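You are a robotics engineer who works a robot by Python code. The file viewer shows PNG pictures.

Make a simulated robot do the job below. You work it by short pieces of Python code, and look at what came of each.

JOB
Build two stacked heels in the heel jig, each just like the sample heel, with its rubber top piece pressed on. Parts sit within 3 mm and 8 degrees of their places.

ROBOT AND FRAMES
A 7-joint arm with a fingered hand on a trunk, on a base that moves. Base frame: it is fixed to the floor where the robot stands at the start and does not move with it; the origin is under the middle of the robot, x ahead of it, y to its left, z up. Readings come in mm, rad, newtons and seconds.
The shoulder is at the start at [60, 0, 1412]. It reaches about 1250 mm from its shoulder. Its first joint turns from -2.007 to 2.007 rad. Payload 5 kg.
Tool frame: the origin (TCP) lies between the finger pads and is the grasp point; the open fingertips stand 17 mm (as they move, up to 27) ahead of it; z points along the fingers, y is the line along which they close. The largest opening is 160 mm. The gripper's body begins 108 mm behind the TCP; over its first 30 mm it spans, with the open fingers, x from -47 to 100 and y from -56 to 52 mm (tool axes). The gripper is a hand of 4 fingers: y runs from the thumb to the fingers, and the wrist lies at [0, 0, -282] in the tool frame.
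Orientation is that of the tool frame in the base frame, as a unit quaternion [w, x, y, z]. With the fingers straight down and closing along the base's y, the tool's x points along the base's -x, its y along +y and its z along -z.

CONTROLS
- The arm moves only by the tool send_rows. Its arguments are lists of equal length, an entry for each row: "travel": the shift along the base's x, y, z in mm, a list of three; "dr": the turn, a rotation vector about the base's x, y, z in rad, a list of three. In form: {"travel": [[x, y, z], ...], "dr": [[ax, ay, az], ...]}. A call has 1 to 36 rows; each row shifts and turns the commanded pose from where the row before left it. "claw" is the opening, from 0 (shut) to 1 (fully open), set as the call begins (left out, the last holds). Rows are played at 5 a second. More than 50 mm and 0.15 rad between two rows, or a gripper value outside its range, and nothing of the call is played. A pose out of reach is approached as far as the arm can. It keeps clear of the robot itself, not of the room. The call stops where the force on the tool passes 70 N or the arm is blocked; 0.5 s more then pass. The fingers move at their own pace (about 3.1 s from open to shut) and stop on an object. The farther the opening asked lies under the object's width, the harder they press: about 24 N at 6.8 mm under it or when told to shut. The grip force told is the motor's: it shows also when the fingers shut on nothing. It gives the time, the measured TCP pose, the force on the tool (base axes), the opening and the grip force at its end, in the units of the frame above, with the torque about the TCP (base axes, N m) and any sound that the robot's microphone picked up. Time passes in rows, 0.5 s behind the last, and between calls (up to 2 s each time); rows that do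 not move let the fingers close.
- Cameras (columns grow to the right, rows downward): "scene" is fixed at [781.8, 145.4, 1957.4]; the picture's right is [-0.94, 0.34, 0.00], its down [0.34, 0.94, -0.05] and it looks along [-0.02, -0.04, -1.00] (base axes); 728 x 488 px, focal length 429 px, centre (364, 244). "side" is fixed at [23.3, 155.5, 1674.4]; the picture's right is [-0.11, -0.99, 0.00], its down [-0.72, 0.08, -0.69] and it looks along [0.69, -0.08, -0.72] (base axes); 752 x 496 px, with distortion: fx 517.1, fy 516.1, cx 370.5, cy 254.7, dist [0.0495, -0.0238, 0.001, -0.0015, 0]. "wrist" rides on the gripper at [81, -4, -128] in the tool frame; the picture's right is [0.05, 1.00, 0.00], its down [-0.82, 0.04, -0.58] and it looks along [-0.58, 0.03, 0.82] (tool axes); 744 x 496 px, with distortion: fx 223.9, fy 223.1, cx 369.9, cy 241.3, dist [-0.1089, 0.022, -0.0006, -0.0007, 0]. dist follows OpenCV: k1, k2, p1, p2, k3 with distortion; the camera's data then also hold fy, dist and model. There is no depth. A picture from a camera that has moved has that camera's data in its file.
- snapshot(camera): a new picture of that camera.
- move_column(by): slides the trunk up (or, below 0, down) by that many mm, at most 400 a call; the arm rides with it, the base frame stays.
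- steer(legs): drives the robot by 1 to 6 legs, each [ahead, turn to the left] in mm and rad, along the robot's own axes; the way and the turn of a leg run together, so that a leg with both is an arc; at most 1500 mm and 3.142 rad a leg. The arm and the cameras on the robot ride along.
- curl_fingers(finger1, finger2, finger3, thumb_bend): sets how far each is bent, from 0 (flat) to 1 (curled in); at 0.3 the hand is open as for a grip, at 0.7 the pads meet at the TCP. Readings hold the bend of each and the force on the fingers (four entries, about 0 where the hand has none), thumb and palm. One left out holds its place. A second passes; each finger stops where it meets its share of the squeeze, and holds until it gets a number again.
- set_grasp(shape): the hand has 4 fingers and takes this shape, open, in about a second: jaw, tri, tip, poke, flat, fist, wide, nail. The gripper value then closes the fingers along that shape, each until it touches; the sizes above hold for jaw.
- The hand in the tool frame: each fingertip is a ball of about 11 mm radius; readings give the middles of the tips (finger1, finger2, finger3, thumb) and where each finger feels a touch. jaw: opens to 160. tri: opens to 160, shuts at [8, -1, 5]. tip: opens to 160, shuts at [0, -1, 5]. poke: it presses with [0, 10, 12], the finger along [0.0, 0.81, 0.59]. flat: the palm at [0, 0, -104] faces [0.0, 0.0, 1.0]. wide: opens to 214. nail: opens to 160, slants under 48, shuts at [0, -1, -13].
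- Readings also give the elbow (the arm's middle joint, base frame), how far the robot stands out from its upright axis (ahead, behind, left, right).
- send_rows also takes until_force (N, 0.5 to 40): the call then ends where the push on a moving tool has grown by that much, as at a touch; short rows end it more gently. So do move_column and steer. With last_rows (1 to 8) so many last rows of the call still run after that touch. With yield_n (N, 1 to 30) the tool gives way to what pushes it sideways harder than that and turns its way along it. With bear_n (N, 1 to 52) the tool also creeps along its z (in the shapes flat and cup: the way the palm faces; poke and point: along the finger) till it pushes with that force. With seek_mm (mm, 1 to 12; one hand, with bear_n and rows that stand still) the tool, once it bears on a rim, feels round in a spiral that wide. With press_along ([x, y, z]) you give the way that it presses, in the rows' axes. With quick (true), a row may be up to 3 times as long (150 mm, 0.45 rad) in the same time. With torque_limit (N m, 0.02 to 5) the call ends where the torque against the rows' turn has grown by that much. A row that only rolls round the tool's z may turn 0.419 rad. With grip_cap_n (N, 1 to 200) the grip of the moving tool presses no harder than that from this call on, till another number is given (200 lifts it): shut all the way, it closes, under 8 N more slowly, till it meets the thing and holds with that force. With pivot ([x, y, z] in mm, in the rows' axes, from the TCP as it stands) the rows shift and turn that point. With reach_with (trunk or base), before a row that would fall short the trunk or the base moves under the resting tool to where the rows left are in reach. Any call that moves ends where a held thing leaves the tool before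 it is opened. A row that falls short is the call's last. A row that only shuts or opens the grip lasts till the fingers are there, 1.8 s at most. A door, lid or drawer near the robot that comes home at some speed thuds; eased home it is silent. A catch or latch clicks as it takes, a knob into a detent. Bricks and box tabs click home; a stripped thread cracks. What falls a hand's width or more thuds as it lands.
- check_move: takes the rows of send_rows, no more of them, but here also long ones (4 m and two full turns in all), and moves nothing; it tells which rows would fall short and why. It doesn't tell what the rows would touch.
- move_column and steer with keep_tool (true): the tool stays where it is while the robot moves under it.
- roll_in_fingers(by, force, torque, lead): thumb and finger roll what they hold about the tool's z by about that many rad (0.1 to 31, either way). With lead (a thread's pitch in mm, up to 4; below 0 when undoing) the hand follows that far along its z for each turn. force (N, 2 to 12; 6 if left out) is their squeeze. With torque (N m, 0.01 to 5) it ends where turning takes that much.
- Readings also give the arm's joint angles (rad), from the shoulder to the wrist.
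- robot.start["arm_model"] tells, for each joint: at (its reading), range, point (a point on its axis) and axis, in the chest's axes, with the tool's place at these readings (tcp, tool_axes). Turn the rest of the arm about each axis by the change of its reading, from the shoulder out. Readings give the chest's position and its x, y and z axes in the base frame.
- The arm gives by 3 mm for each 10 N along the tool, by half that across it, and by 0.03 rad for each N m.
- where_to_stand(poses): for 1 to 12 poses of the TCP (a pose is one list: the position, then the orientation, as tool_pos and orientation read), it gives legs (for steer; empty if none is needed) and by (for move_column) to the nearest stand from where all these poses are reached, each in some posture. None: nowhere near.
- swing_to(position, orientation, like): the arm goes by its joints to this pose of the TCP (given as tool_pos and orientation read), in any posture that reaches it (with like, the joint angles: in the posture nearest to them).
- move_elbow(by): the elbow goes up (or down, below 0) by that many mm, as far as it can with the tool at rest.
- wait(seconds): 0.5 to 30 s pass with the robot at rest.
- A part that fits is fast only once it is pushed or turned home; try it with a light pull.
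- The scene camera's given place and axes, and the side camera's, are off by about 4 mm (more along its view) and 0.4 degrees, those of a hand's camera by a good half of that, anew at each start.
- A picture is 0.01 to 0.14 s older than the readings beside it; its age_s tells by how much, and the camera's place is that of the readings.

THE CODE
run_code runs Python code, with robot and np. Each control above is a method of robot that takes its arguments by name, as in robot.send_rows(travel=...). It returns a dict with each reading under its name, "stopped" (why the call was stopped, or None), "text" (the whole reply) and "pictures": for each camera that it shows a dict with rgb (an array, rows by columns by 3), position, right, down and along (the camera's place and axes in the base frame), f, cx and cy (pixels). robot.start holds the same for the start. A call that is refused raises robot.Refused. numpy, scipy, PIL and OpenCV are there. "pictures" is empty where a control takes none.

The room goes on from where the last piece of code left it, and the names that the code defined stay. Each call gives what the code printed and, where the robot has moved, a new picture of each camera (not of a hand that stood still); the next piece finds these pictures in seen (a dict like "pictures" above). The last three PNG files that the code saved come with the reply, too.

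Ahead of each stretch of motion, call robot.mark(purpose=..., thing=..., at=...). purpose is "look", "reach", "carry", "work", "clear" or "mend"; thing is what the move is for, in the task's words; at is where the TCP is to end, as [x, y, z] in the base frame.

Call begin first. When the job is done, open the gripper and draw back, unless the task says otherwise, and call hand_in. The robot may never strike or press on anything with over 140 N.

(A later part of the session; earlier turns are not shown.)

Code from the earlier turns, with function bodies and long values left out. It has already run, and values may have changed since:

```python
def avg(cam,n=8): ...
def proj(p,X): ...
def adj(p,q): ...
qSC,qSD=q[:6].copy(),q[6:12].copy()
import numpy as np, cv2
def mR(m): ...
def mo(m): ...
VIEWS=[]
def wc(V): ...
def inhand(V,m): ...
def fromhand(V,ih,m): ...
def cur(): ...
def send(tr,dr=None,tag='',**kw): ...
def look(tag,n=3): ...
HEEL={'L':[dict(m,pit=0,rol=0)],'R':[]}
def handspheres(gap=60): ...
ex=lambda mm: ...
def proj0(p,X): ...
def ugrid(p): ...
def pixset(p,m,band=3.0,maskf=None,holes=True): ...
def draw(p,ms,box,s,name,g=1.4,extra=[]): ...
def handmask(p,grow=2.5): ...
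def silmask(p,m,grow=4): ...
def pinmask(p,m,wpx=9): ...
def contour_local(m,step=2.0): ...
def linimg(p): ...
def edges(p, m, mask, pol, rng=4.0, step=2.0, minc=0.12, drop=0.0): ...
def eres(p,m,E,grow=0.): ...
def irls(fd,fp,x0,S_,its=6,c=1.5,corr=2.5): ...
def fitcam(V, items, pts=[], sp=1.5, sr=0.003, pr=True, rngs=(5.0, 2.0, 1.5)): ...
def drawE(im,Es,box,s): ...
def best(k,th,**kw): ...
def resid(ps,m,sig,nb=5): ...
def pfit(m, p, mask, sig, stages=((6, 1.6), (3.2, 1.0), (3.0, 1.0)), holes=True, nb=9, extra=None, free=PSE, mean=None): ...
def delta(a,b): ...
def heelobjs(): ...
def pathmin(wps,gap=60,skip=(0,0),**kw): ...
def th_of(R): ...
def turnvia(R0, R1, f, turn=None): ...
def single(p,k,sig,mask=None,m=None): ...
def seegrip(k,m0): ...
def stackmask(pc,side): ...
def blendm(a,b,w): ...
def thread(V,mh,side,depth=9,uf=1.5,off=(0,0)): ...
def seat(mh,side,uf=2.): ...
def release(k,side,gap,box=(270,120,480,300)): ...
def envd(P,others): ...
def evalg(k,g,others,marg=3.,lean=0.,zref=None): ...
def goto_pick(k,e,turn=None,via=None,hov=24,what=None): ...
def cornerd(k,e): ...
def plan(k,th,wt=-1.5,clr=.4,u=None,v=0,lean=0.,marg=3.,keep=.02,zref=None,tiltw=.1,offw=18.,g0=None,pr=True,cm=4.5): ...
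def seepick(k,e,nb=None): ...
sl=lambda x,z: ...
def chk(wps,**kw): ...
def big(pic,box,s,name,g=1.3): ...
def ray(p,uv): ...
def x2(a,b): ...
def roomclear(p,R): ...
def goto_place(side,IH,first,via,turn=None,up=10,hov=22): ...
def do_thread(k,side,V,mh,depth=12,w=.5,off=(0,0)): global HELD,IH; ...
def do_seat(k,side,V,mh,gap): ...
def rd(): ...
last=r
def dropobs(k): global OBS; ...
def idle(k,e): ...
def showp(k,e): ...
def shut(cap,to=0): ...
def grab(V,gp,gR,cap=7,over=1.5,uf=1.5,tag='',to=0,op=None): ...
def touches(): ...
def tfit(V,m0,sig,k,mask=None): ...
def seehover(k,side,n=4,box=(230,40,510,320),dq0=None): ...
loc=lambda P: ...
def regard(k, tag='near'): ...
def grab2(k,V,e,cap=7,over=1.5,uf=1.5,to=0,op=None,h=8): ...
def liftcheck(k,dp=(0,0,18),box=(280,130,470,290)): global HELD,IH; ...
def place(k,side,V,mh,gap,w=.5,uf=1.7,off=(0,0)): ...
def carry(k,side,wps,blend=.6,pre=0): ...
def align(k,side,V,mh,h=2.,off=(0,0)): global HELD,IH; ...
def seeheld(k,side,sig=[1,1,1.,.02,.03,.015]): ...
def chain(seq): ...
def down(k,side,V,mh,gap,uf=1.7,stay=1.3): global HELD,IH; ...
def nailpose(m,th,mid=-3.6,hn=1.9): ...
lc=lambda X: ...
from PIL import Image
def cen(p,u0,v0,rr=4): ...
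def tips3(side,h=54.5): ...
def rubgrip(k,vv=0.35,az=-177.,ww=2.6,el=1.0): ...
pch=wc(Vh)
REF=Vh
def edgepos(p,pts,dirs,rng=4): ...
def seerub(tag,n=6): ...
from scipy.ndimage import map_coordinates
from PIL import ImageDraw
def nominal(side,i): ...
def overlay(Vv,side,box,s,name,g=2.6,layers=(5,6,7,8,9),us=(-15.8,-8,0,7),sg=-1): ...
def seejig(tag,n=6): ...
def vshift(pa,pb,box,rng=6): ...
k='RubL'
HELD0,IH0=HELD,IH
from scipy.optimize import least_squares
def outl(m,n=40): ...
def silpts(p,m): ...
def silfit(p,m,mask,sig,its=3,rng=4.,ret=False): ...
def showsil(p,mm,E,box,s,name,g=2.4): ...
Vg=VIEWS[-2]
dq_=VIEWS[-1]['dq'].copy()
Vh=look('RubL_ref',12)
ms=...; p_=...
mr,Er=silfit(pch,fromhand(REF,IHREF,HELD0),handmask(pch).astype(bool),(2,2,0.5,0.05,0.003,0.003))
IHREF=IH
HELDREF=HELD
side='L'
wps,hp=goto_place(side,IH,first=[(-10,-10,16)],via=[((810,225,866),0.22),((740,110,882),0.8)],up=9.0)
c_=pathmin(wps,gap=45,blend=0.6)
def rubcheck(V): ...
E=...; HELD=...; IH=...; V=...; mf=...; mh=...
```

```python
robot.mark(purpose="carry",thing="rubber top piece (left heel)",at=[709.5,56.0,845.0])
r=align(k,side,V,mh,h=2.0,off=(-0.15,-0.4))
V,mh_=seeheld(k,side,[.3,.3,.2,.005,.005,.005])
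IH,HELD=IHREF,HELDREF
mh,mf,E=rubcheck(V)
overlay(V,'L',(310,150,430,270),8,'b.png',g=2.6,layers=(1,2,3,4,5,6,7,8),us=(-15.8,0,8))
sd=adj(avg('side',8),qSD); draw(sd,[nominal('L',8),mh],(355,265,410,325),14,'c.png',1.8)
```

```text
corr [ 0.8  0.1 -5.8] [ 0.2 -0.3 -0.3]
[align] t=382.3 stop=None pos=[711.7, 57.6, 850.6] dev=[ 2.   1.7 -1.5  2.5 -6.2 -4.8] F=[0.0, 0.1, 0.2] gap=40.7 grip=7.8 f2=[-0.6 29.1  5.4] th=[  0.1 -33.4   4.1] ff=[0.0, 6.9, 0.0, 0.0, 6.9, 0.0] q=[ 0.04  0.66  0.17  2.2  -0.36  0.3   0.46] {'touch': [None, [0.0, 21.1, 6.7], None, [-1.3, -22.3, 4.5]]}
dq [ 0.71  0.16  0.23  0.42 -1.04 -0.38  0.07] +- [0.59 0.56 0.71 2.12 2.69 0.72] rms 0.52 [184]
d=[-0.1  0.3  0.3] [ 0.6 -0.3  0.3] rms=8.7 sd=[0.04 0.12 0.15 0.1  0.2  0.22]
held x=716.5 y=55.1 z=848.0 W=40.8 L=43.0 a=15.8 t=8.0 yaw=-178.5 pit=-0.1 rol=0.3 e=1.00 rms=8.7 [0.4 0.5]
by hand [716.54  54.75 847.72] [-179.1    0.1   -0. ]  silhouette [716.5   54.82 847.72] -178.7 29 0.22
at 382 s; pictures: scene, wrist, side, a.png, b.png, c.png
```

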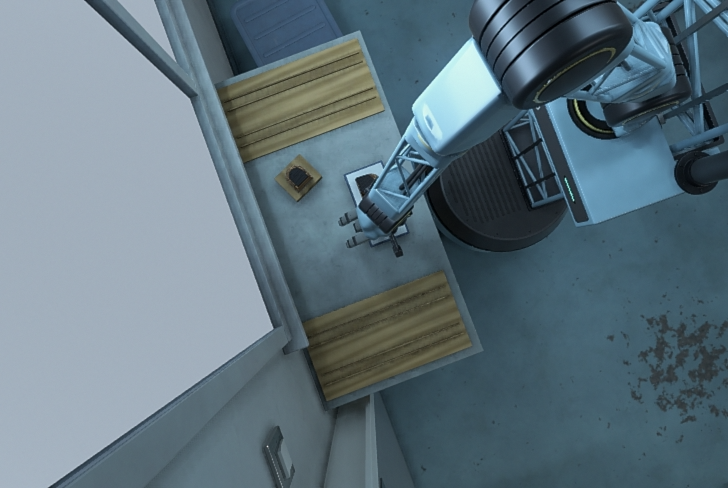

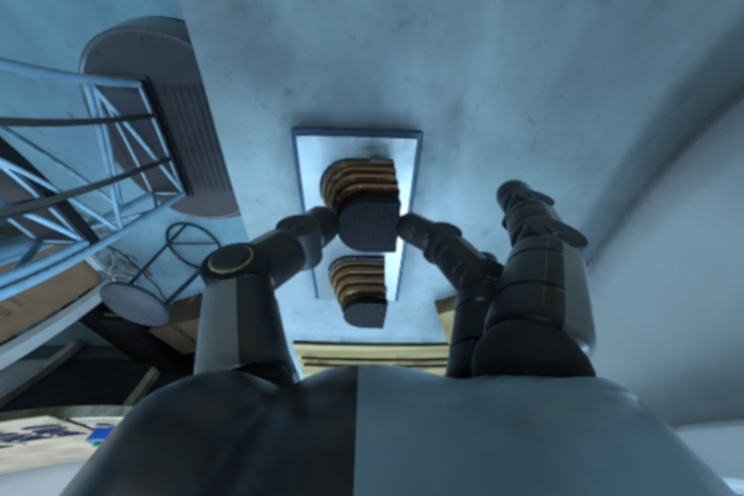

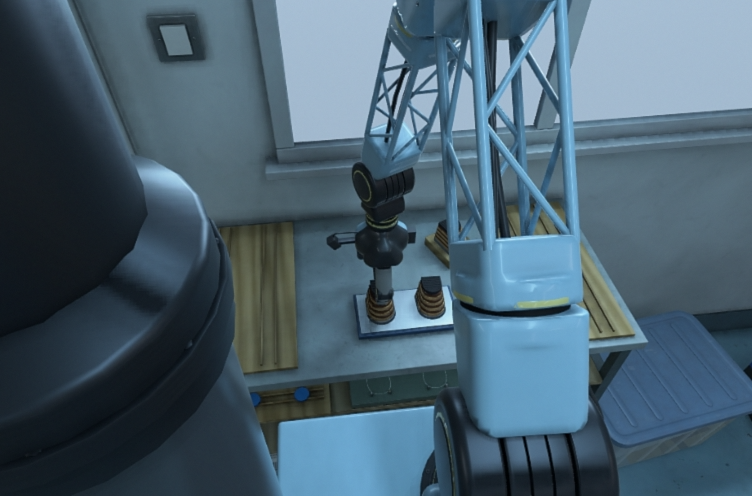

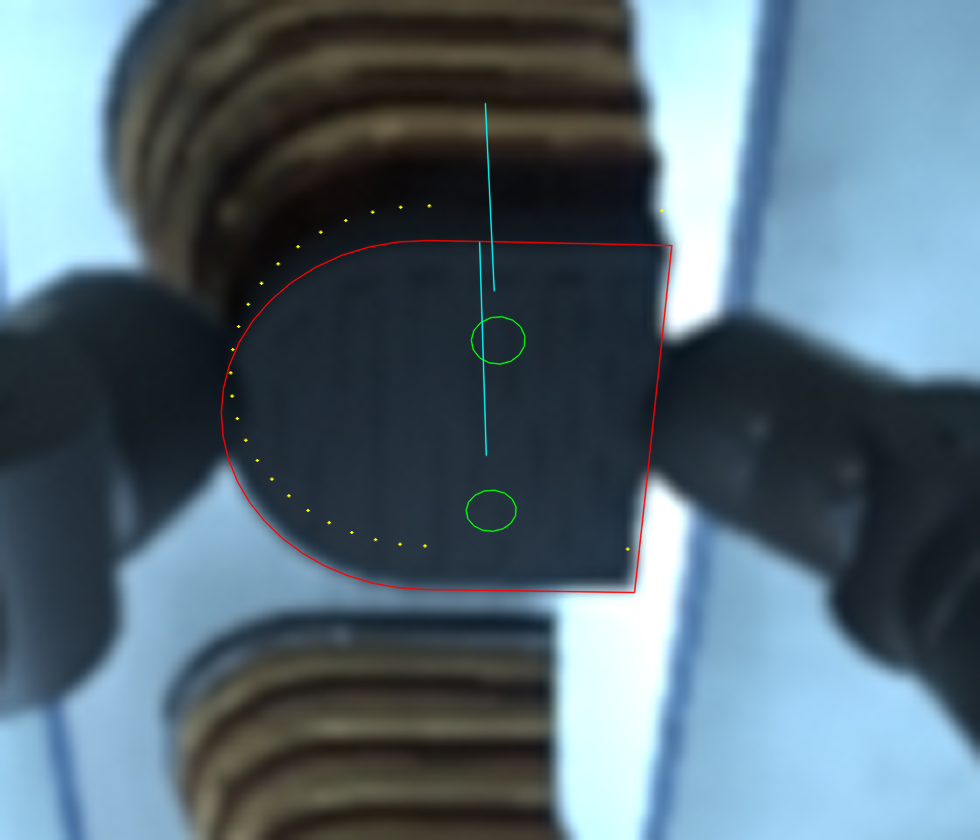

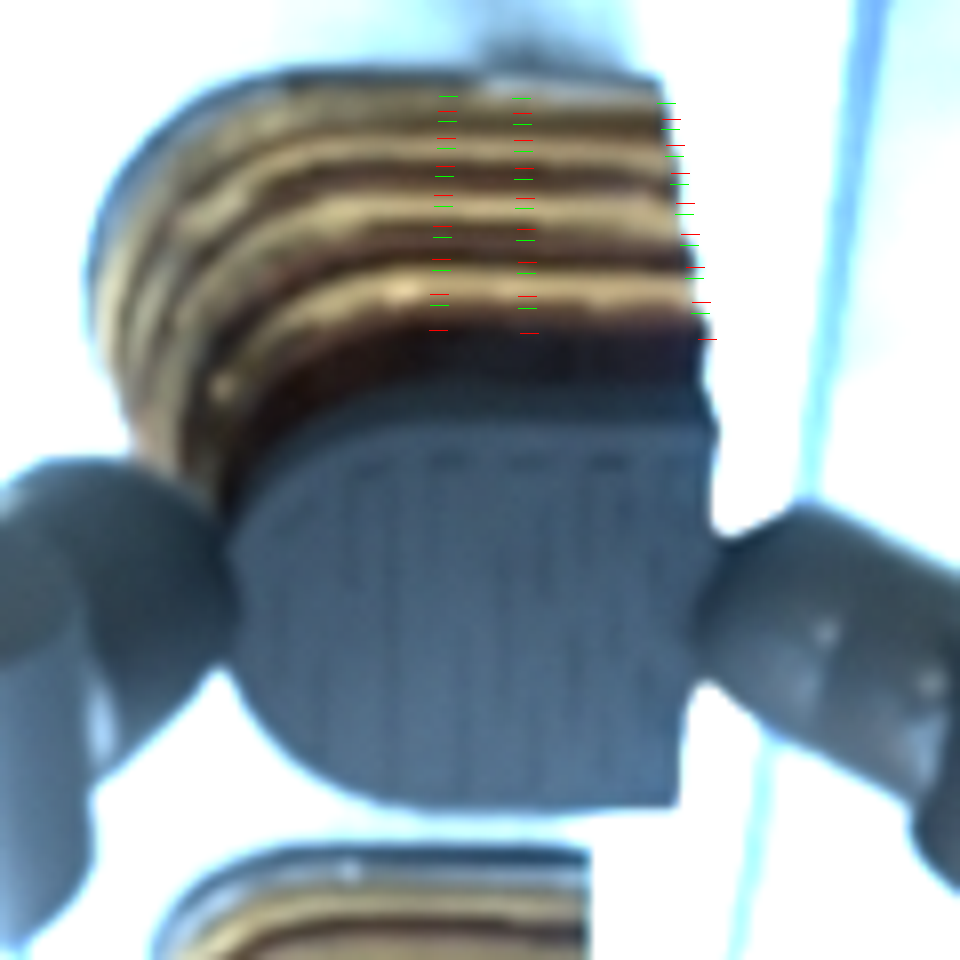

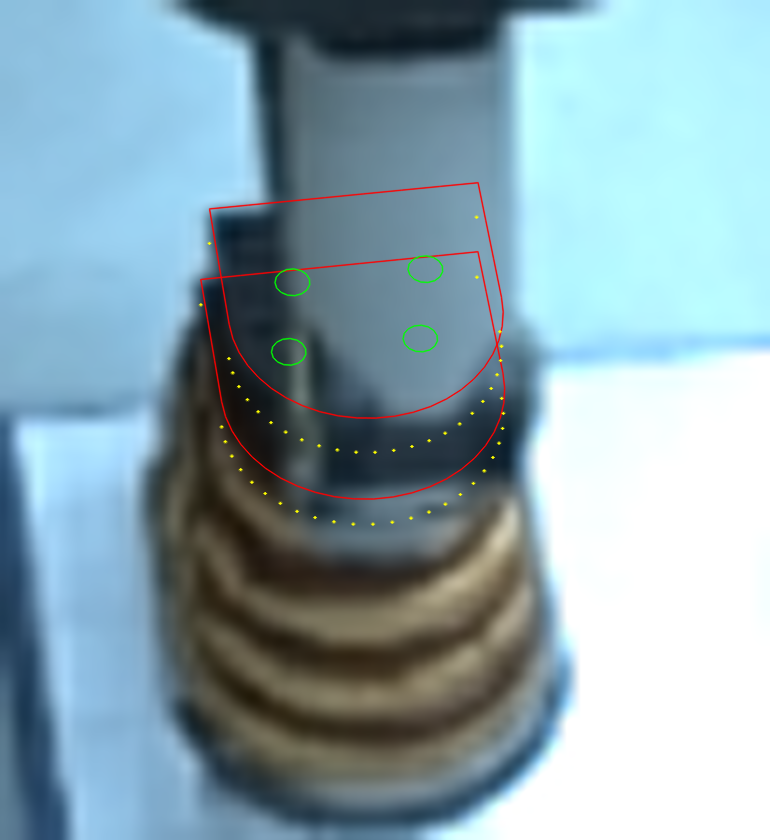

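```python
import inspect
print(cur())
print(last['text'])
```

```text
(array([710.62,  56.74, 851.37]), array([[ 0.01,  1.  ,  0.  ],
       [ 1.  , -0.01,  0.  ],
       [ 0.  ,  0.  , -1.  ]]))
t: 382.3
tool_pos: [711.7, 57.6, 850.6]
orientation: [0.001, 0.711, 0.703, 0.004]
force: [0.0, 0.1, 0.2]
torque: [0.04, 0.02, 0.0]
finger_gap: 40.7
grip_force: 7.8
shape: tip
bend: [0.27, 0.61, 0.27, 0.59]
finger forces: [0.0, 6.9, 0.0, 0.0, 6.9, 0.0]
fingertips: [[30.3, 94.5, 3.9], [-0.6, 29.1, 5.4], [-29.9, 95.0, 4.5], [0.1, -33.4, 4.1]]
touch: [-, [0.0, 21.1, 6.7], -, [-1.3, -22.3, 4.5]]
joint angles: [0.037, 0.665, 0.173, 2.199, -0.361, 0.297, 0.456]
elbow: [543.1, -4.7, 1558.9]
joints allow a turn about the tool's z of: [4.014, -4.189]
trunk travel left (down, up): [-549.0, 441.0]
robot x, y, heading: [144.5, -2.4, -0.002]
stands out: [677.0, 310.0, 350.0, 350.0]
chest position: [142.4, -0.7, 1195.2]
chest axes: [[1.0, -0.0021, -0.0002], [0.0021, 1.0, -0.0001], [0.0002, 0.0001, 1.0]]
at 382 s; pictures: none, as the robot has not moved
```

```python
robot.mark(purpose='work',thing='left rubber top piece onto the pins',at=[711.5,58,843.5])
r=send([(-.15,.4,-0.5),(0,0,-0.8),(0,0,-1),(0,0,-1),(0,0,-1.2),(0,0,-1.3),(0,0,-1.3)],tag='thread',until_force=2.0)
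print(last['text'])
V,mh_=seeheld(k,side,[.3,.3,.2,.005,.005,.005]); IH,HELD=IHREF,HELDREF
mh,mf,E=rubcheck(V)
overlay(V,'L',(310,150,430,270),8,'b.png')
```

```text
[thread] t=384.3 stop=stopped in row 7: the force on the tool changed by as much a pos=[711.0, 59.4, 845.4] dev=[ 0.5  2.3  0.   1.7 -3.6 -2.7] F=[-0.7, -0.6, 1.0] gap=40.6 grip=7.6 f2=[-0.6 29.1  5.4] th=[  0.1 -33.4   4.1] ff=[0.0, 7.2, 0.1, 0.0, 7.2, 0.1] q=[ 0.03  0.68  0.16  2.2  -0.36  0.28  0.46] {'touch': [None, [0.2, 21.4, 6.1], None, [-1.9, -22.3, 3.8]]}
t: 384.3
tool_pos: [711.0, 59.4, 845.4]
orientation: [0.001, 0.711, 0.703, 0.004]
force: [-0.7, -0.6, 1.0]
torque: [0.0, 0.0, -0.01]
finger_gap: 40.6
grip_force: 7.6
shape: tip
bend: [0.27, 0.61, 0.27, 0.59]
finger forces: [0.0, 7.2, 0.1, 0.0, 7.2, 0.1]
fingertips: [[30.3, 94.5, 3.9], [-0.6, 29.1, 5.4], [-29.9, 95.0, 4.5], [0.1, -33.4, 4.1]]
touch: [-, [0.2, 21.4, 6.1], -, [-1.9, -22.3, 3.8]]
joint angles: [0.026, 0.677, 0.164, 2.197, -0.365, 0.284, 0.461]
elbow: [550.7, -6.8, 1556.9]
joints allow a turn about the tool's z of: [4.014, -4.189]
trunk travel left (down, up): [-549.0, 441.0]
robot x, y, heading: [144.5, -2.4, -0.002]
stands out: [676.0, 310.0, 350.0, 350.0]
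chest position: [142.1, -0.7, 1195.2]
chest axes: [[1.0, -0.0021, 0.0], [0.0021, 1.0, -0.0001], [0.0, 0.0001, 1.0]]
stopped in row 7: the force on the tool changed by as much as was asked; the commanded pose now lies on the row's line, as far along as the tool got
dq [ 0.79  0.35  0.3   0.84 -0.64  0.94  0.05] +- [0.57 0.53 0.67 2.03 2.67 0.71] rms 0.57 [191]
d=[-0.1  0.1  0.2] [ 0.7 -0.3  0.2] rms=8.3 sd=[0.04 0.11 0.15 0.12 0.22 0.22]
held x=716.5 y=56.6 z=841.9 W=40.8 L=43.0 a=15.8 t=8.0 yaw=-178.4 pit=-0.1 rol=0.2 e=1.00 rms=8.3 [0.4 0.5]
by hand [716.6   56.44 841.68] [-179.1    0.2   -0.1]  silhouette [716.56  56.1  841.68] -178.4 44 0.57
at 384 s; pictures: scene, wrist, side, a.png, b.png
```

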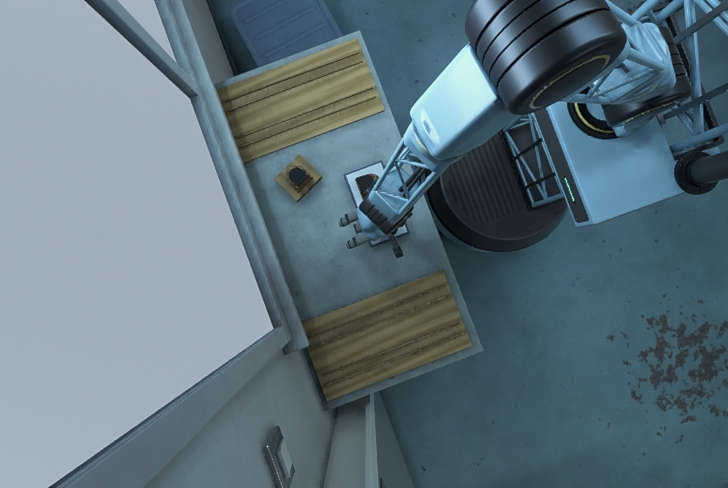

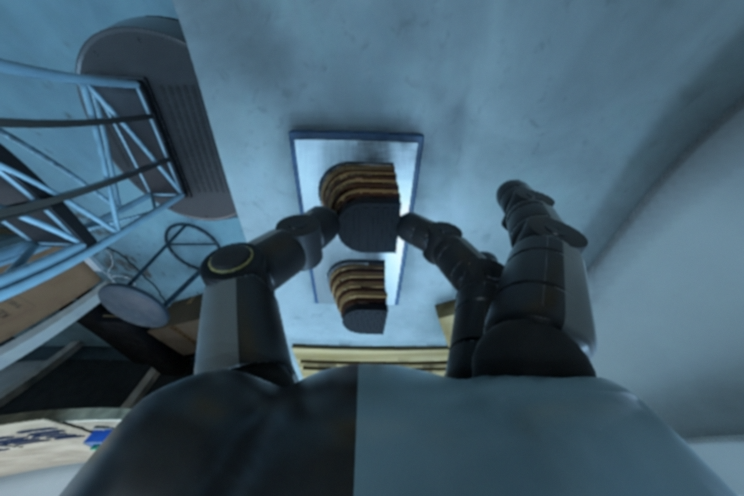

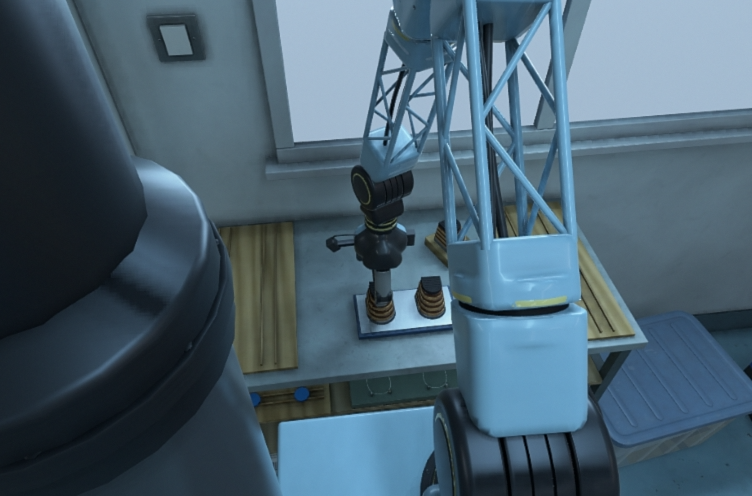

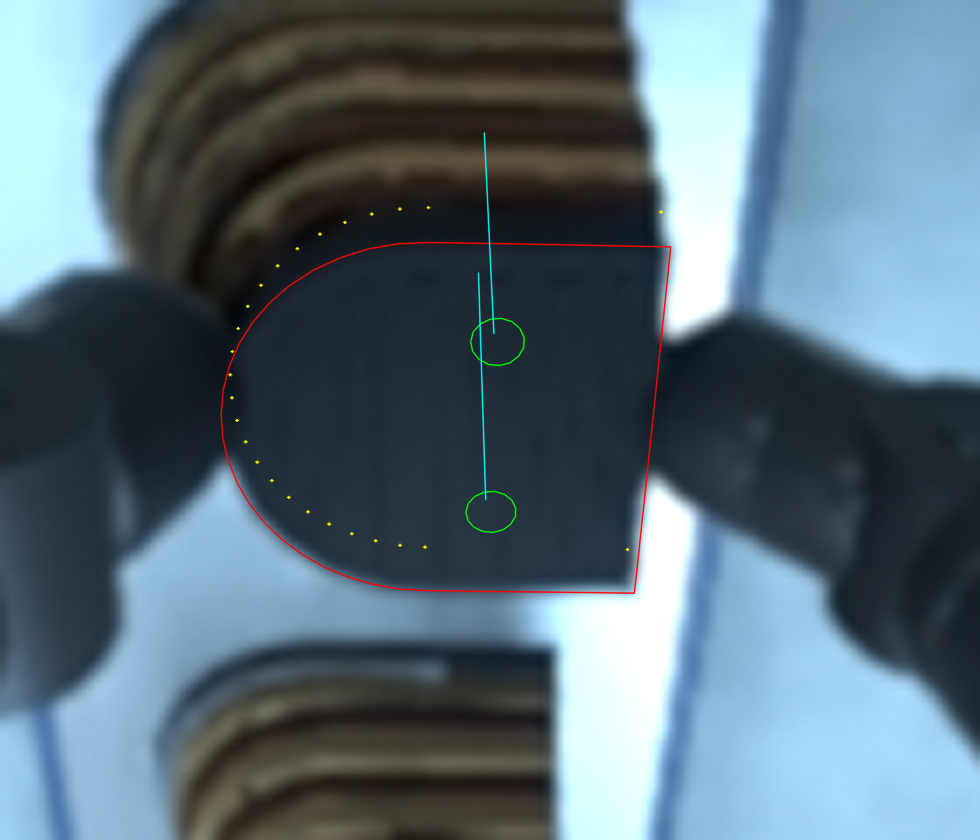

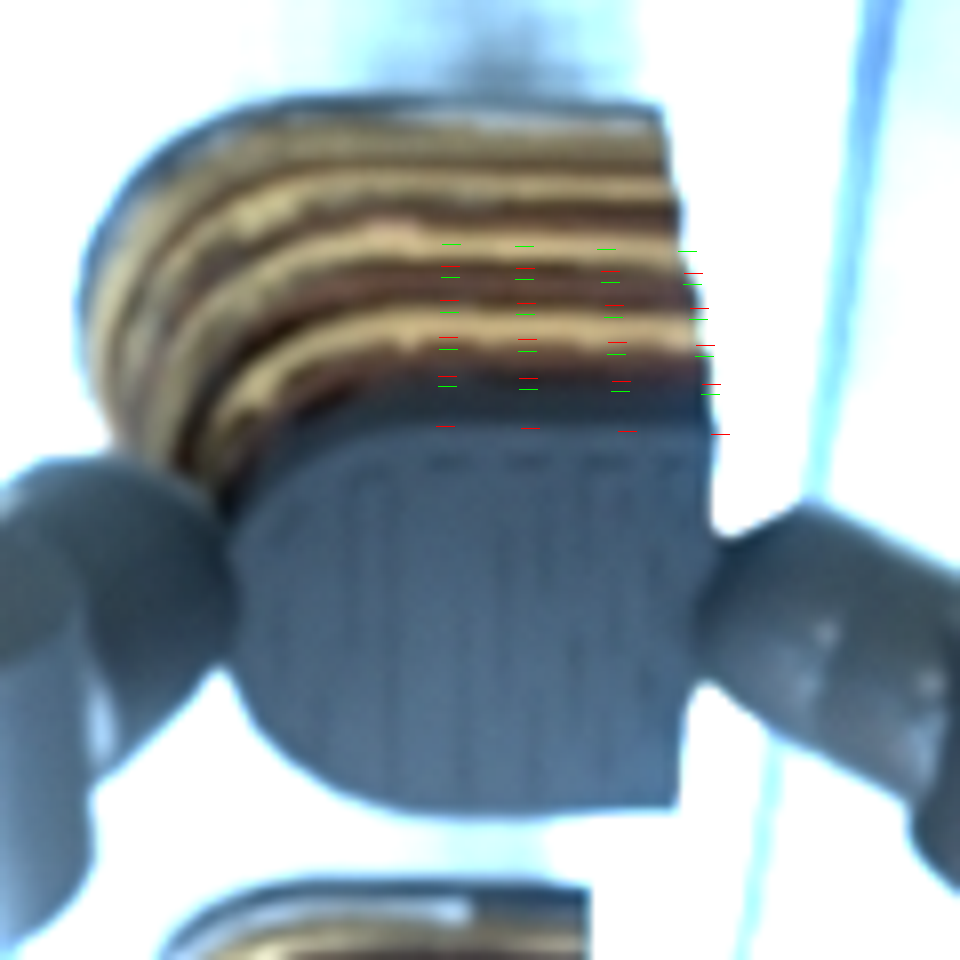

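```python
robot.mark(purpose='work',thing='press left rubber top piece home',at=[711,58.5,840])
r=send([(0,0,0)]*3+[(0,-.08,-0.8)]*10,tag='press',until_force=15,claw=0,grip_cap_n=18)
print(last['text']); print(last.get('heard'))
Vp=look('RubL_press',5); Vp['dq']=V['dq'].copy()
overlay(Vp,'L',(310,150,430,270),8,'b.png')
```

```text
[press] t=387.3 stop=None pos=[710.4, 58.0, 842.1] dev=[-0.1  0.6  4.8 -0.1 -3.1 -1.8] F=[-0.4, 0.3, 14.6] gap=40.2 grip=18.4 f2=[ 0.4 28.   5. ] th=[ -0.2 -31.8   3. ] ff=[0.0, 18.9, 0.1, 0.1, 19.2, 0.0] q=[ 0.02  0.68  0.16  2.2  -0.36  0.28  0.46] {'touch': [None, [-0.7, 21.1, 4.8], None, [-1.0, -23.6, 3.8]], 'heard': 'snap'}
t: 387.3
tool_pos: [710.4, 58.0, 842.1]
orientation: [0.002, 0.711, 0.703, 0.004]
force: [-0.4, 0.3, 14.6]
torque: [-0.01, 0.06, -0.02]
finger_gap: 40.2
grip_force: 18.4
shape: tip
bend: [0.27, 0.62, 0.27, 0.6]
finger forces: [0.0, 18.9, 0.1, 0.1, 19.2, 0.0]
fingertips: [[29.7, 94.8, 3.9], [0.4, 28.0, 5.0], [-29.9, 94.8, 4.6], [-0.2, -31.8, 3.0]]
touch: [-, [-0.7, 21.1, 4.8], -, [-1.0, -23.6, 3.8]]
joint angles: [0.024, 0.684, 0.159, 2.196, -0.365, 0.278, 0.461]
elbow: [551.3, -2.8, 1550.6]
joints allow a turn about the tool's z of: [4.014, -4.189]
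trunk travel left (down, up): [-549.0, 441.0]
robot x, y, heading: [144.5, -2.4, -0.002]
stands out: [677.0, 310.0, 350.0, 350.0]
chest position: [140.6, 0.9, 1194.1]
chest axes: [[1.0, -0.002, 0.0005], [0.002, 1.0, -0.0001], [-0.0005, 0.0001, 1.0]]
heard: snap
snap
at 387 s; pictures: scene, wrist, side, b.png
```

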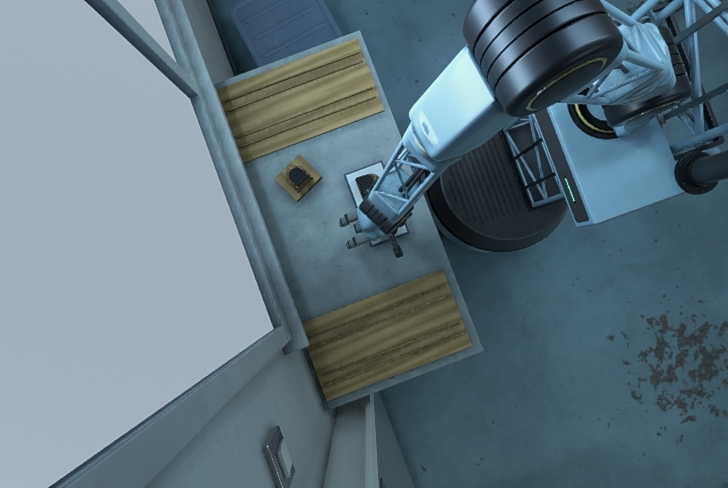

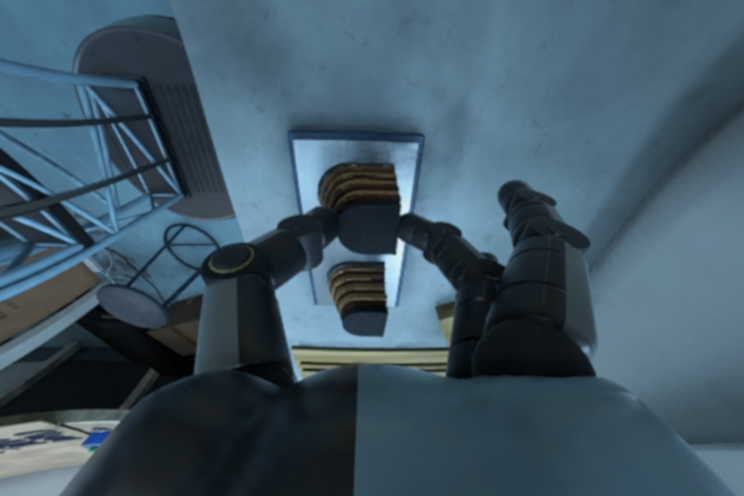

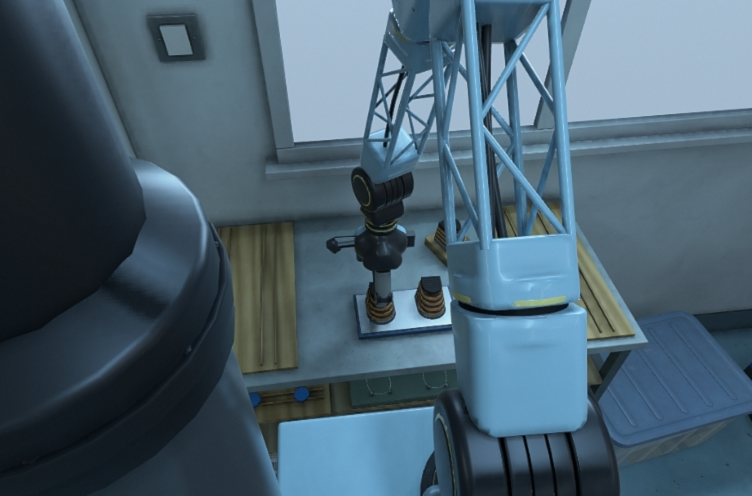

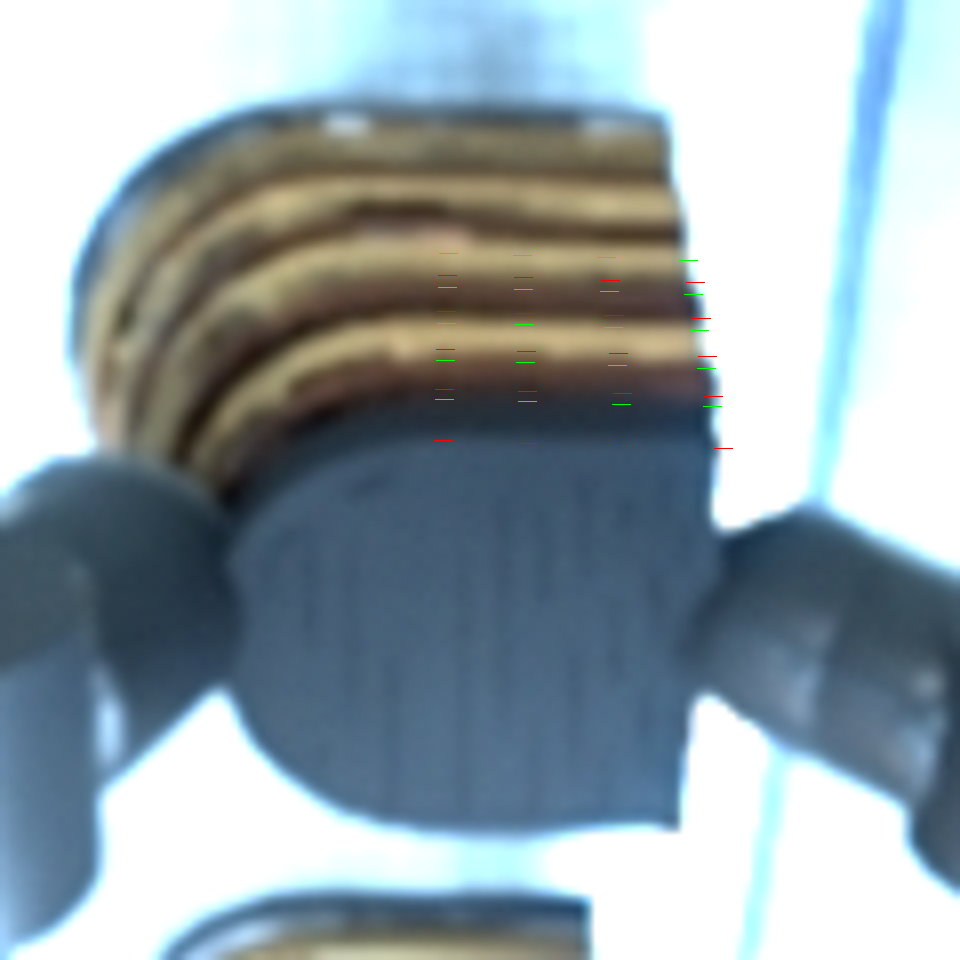

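```python
robot.mark(purpose='work',thing='light pull on left rubber top piece',at=[710.5,58,846])
r=send([(0,0,1.5),(0,0,1.7),(0,0,1.6),(0,0,1.2),(0,0,0),(0,0,0)],tag='ease',claw=0,grip_cap_n=10)
print(last['text'])
Va=look('RubL_ease',5); Va['dq']=V['dq'].copy()
overlay(Va,'L',(310,150,430,270),8,'b.png')
```

```text
[ease] t=388.6 stop=None pos=[710.5, 57.1, 843.4] dev=[-0.2 -0.8 -4.6  0.1 -0.2  3. ] F=[-0.6, 2.2, 2.0] gap=38.7 grip=9.6 f2=[-0.5 28.8  6.2] th=[ -0.4 -32.4   3.9] ff=[0.0, 9.1, 0.0, 0.0, 9.2, 0.0] q=[ 0.03  0.68  0.16  2.2  -0.36  0.28  0.46] {'mean force': [0.53, 1.4, 1.36], 'touch': [None, [-0.2, 21.4, 6.2], None, [-0.9, -21.5, 4.2]]}
t: 388.6
tool_pos: [710.5, 57.1, 843.4]
orientation: [0.002, 0.71, 0.704, 0.004]
force: [-0.6, 2.2, 2.0]
mean force: [0.53, 1.4, 1.36]
torque: [0.02, -0.06, 0.04]
finger_gap: 38.7
grip_force: 9.6
shape: tip
bend: [0.27, 0.61, 0.27, 0.6]
finger forces: [0.0, 9.1, 0.0, 0.0, 9.2, 0.0]
fingertips: [[29.9, 94.1, 4.4], [-0.5, 28.8, 6.2], [-29.9, 94.8, 4.6], [-0.4, -32.4, 3.9]]
touch: [-, [-0.2, 21.4, 6.2], -, [-0.9, -21.5, 4.2]]
joint angles: [0.028, 0.679, 0.161, 2.201, -0.365, 0.278, 0.457]
elbow: [544.6, -4.6, 1555.4]
joints allow a turn about the tool's z of: [4.014, -4.189]
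trunk travel left (down, up): [-549.0, 441.0]
robot x, y, heading: [144.5, -2.4, -0.002]
stands out: [676.0, 310.0, 350.0, 350.0]
chest position: [141.1, 1.0, 1193.9]
chest axes: [[1.0, -0.0021, 0.0], [0.0021, 1.0, -0.0002], [0.0, 0.0002, 1.0]]
at 389 s; pictures: scene, wrist, side, b.png
```

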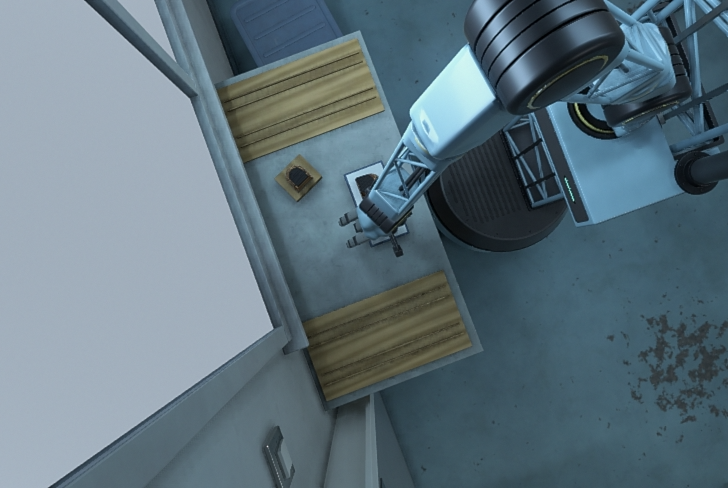

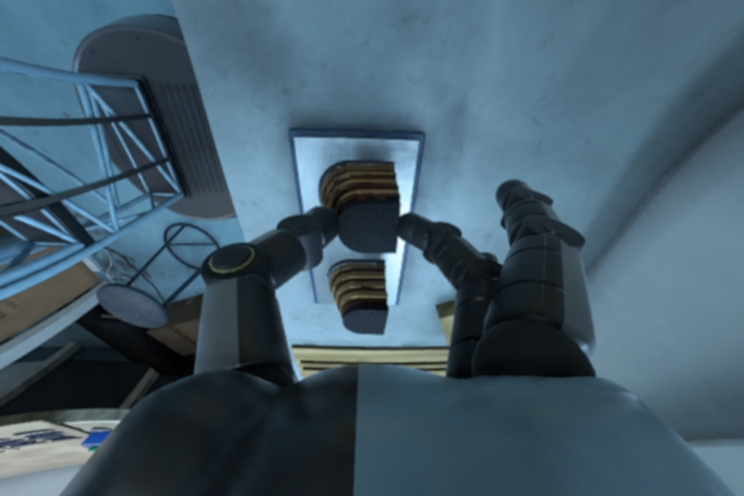

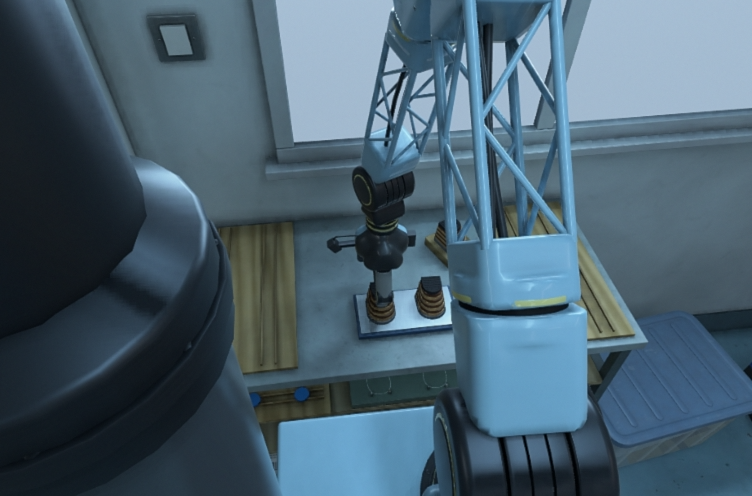

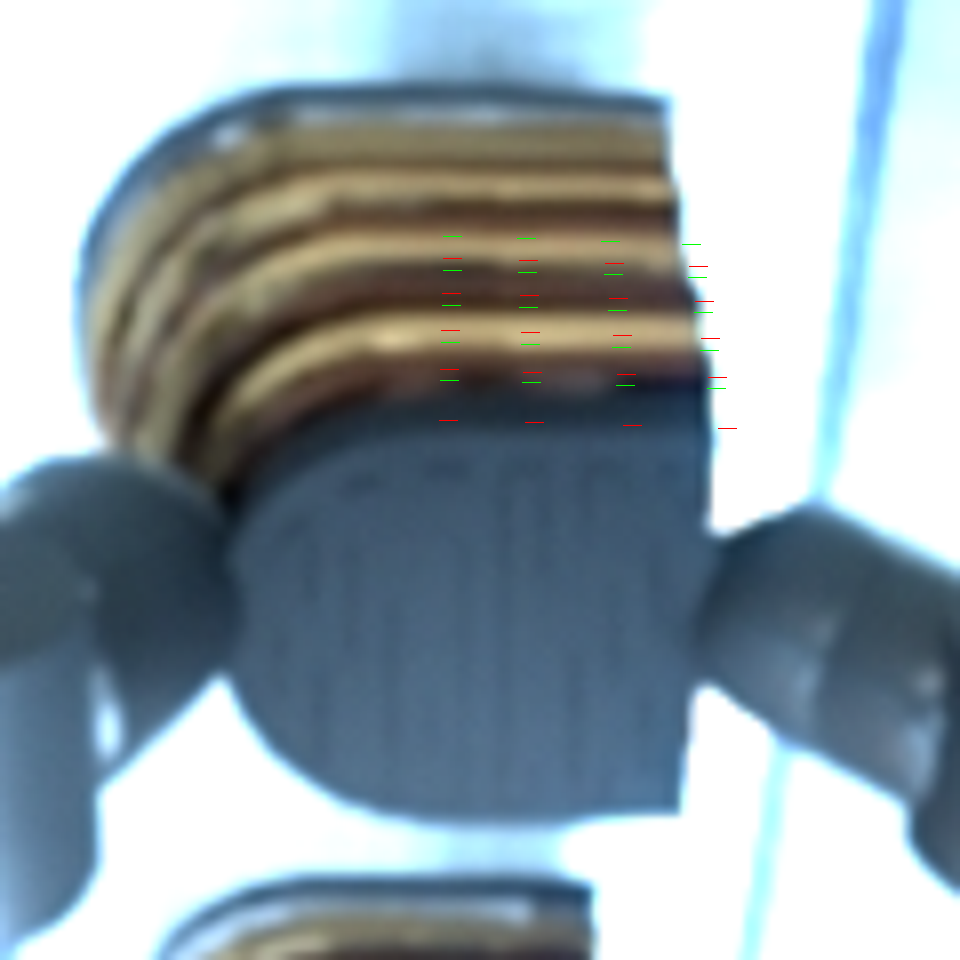

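```python
r=send([(0,.3,1.0),(0,.2,1.0),(0,0,.9)]+[(0,0,0)]*4,tag='pull',until_force=5)
print(last['text'])
Vb=look('RubL_pull',5); Vb['dq']=V['dq'].copy()
overlay(Vb,'L',(310,150,430,270),8,'b.png')
for nm,box in (('rubber edge',(362,198,394,208)),('upper lifts',(360,182,394,196)),('lower lifts',(352,167,390,182)),('jig far edge',(310,124,400,142)),('right heel',(335,258,382,300))):
    print(nm,vshift(Va,Vb,box))
```

```text
[pull] t=390.2 stop=None pos=[711.8, 56.4, 843.8] dev=[ 1.5 -0.9 -2.8  0.1  0.4 -2.3] F=[0.4, 0.8, -0.9] gap=37.9 grip=10.5 f2=[-0.5 28.8  6.2] th=[ -0.4 -32.4   3.9] ff=[0.0, 8.9, 0.0, 0.1, 8.5, 0.0] q=[ 0.03  0.68  0.16  2.2  -0.36  0.28  0.46] {'mean force': [0.12, 0.33, -0.67], 'touch': [None, [-0.1, 20.9, 6.0], None, [-1.1, -21.9, 3.3]]}
t: 390.2
tool_pos: [711.8, 56.4, 843.8]
orientation: [0.002, 0.711, 0.703, 0.004]
force: [0.4, 0.8, -0.9]
mean force: [0.12, 0.33, -0.67]
torque: [-0.02, -0.03, 0.03]
finger_gap: 37.9
grip_force: 10.5
shape: tip
bend: [0.27, 0.61, 0.27, 0.6]
finger forces: [0.0, 8.9, 0.0, 0.1, 8.5, 0.0]
fingertips: [[29.9, 94.1, 4.4], [-0.5, 28.8, 6.2], [-29.9, 94.8, 4.6], [-0.4, -32.4, 3.9]]
touch: [-, [-0.1, 20.9, 6.0], -, [-1.1, -21.9, 3.3]]
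joint angles: [0.028, 0.677, 0.162, 2.199, -0.363, 0.281, 0.457]
elbow: [547.5, -4.0, 1558.3]
joints allow a turn about the tool's z of: [4.014, -4.189]
trunk travel left (down, up): [-549.0, 441.0]
robot x, y, heading: [144.5, -2.4, -0.002]
stands out: [676.0, 310.0, 350.0, 350.0]
chest position: [142.8, -0.8, 1193.7]
chest axes: [[1.0, -0.0021, -0.0001], [0.0021, 1.0, -0.0001], [0.0001, 0.0001, 1.0]]
rubber edge [ 0.96  2.   -0.3 ]
upper lifts [ 0.97  1.5  -0.1 ]
lower lifts [ 0.98 -0.75 -0.  ]
jig far edge [ 1.  -1.5  0.1]
right heel [ 0.81  0.   -0.6 ]
at 391 s; pictures: scene, wrist, side, b.png
```

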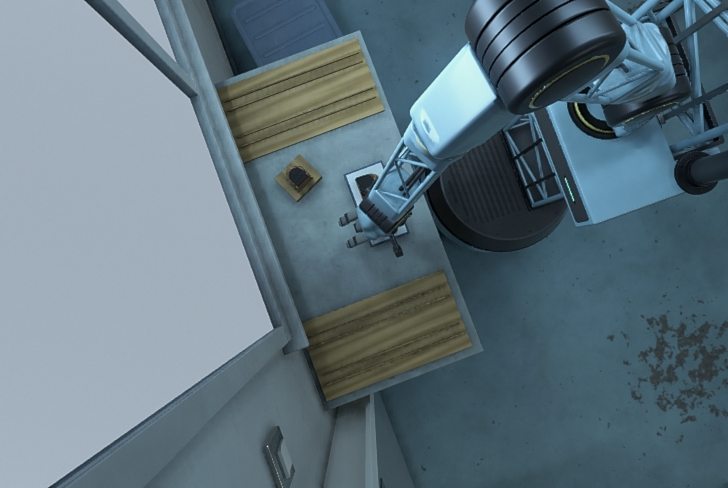

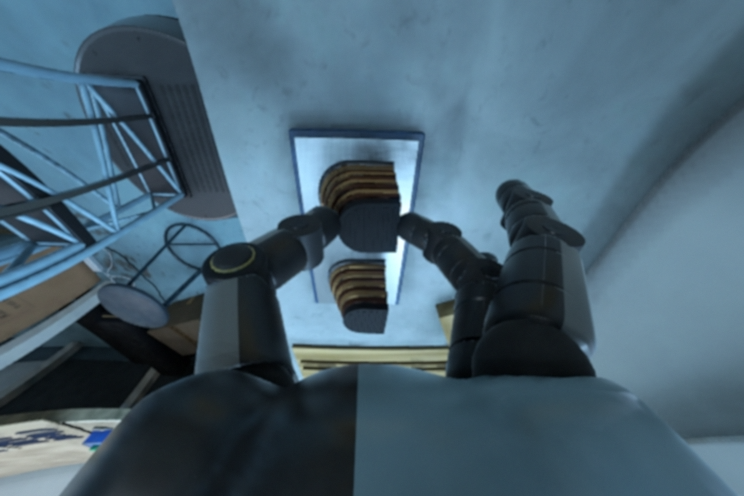

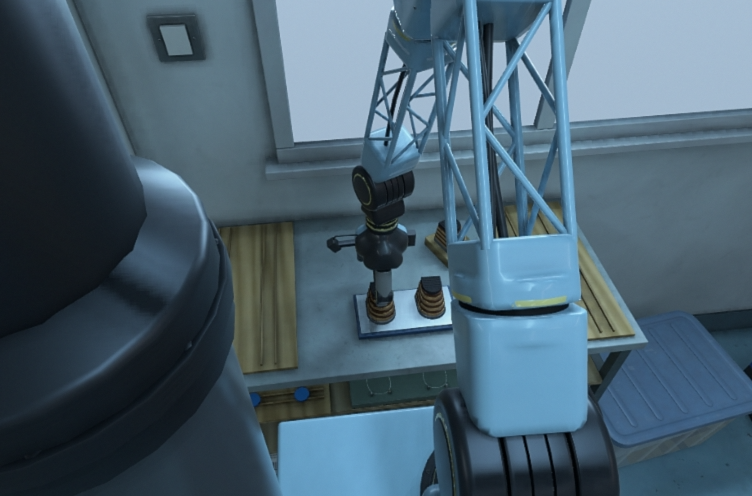

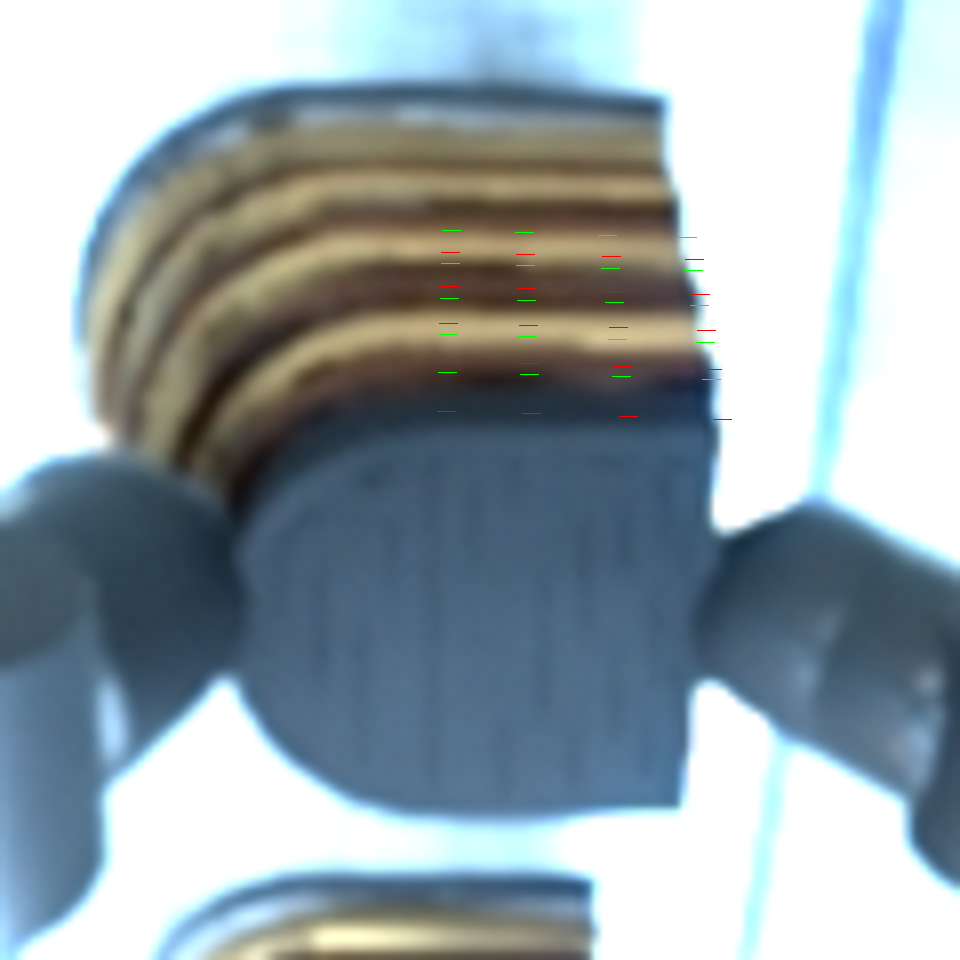

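```python
r=send([(0,0,1.0),(0,0,1.0)]+[(0,0,0)]*4,tag='pull',until_force=4)
print(last['text'])
Vb=look('RubL_pull2',5); Vb['dq']=V['dq'].copy()
overlay(Vb,'L',(310,150,430,270),8,'b.png')
for nm,box in (('rubber edge',(362,198,394,208)),('upper lifts',(360,182,394,196)),('lower lifts',(352,167,390,182)),('jig far edge',(310,124,400,142)),('right heel',(335,258,382,300))):
    print(nm,vshift(Va,Vb,box))
```

```text
[pull] t=392.1 stop=None pos=[710.4, 57.1, 845.5] dev=[-0.1  0.2 -1.9  1.7  1.4 -1.3] F=[-0.5, -0.2, -2.2] gap=37.5 grip=10.1 f2=[ 0.2 29.1  7.1] th=[ -0.4 -32.4   3.9] ff=[0.1, 8.5, 0.1, 0.0, 8.3, 0.0] q=[ 0.03  0.67  0.16  2.2  -0.36  0.28  0.46] {'mean force': [-0.07, -0.1, -1.28], 'touch': [None, [-0.7, 21.0, 6.1], None, [-0.8, -21.8, 4.0]]}
t: 392.1
tool_pos: [710.4, 57.1, 845.5]
orientation: [0.001, 0.711, 0.703, 0.004]
force: [-0.5, -0.2, -2.2]
mean force: [-0.07, -0.1, -1.28]
torque: [-0.01, -0.06, 0.02]
finger_gap: 37.5
grip_force: 10.1
shape: tip
bend: [0.27, 0.61, 0.27, 0.6]
finger forces: [0.1, 8.5, 0.1, 0.0, 8.3, 0.0]
fingertips: [[29.9, 94.1, 4.4], [0.2, 29.1, 7.1], [-29.9, 94.8, 4.6], [-0.4, -32.4, 3.9]]
touch: [-, [-0.7, 21.0, 6.1], -, [-0.8, -21.8, 4.0]]
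joint angles: [0.03, 0.674, 0.164, 2.199, -0.363, 0.284, 0.456]
elbow: [546.2, -3.5, 1560.1]
joints allow a turn about the tool's z of: [4.014, -4.189]
trunk travel left (down, up): [-549.0, 441.0]
robot x, y, heading: [144.5, -2.4, -0.002]
stands out: [676.0, 310.0, 350.0, 350.0]
chest position: [142.9, -0.8, 1193.7]
chest axes: [[1.0, -0.0021, -0.0002], [0.0021, 1.0, -0.0001], [0.0002, 0.0001, 1.0]]
rubber edge [0.91 0.5  0.2 ]
upper lifts [ 0.96  1.25 -0.6 ]
lower lifts [ 0.87  1.5  -0.6 ]
jig far edge [ 1.   1.5 -0.1]
right heel [ 0.81  0.25 -1.8 ]
at 392 s; pictures: scene, wrist, side, b.png
```

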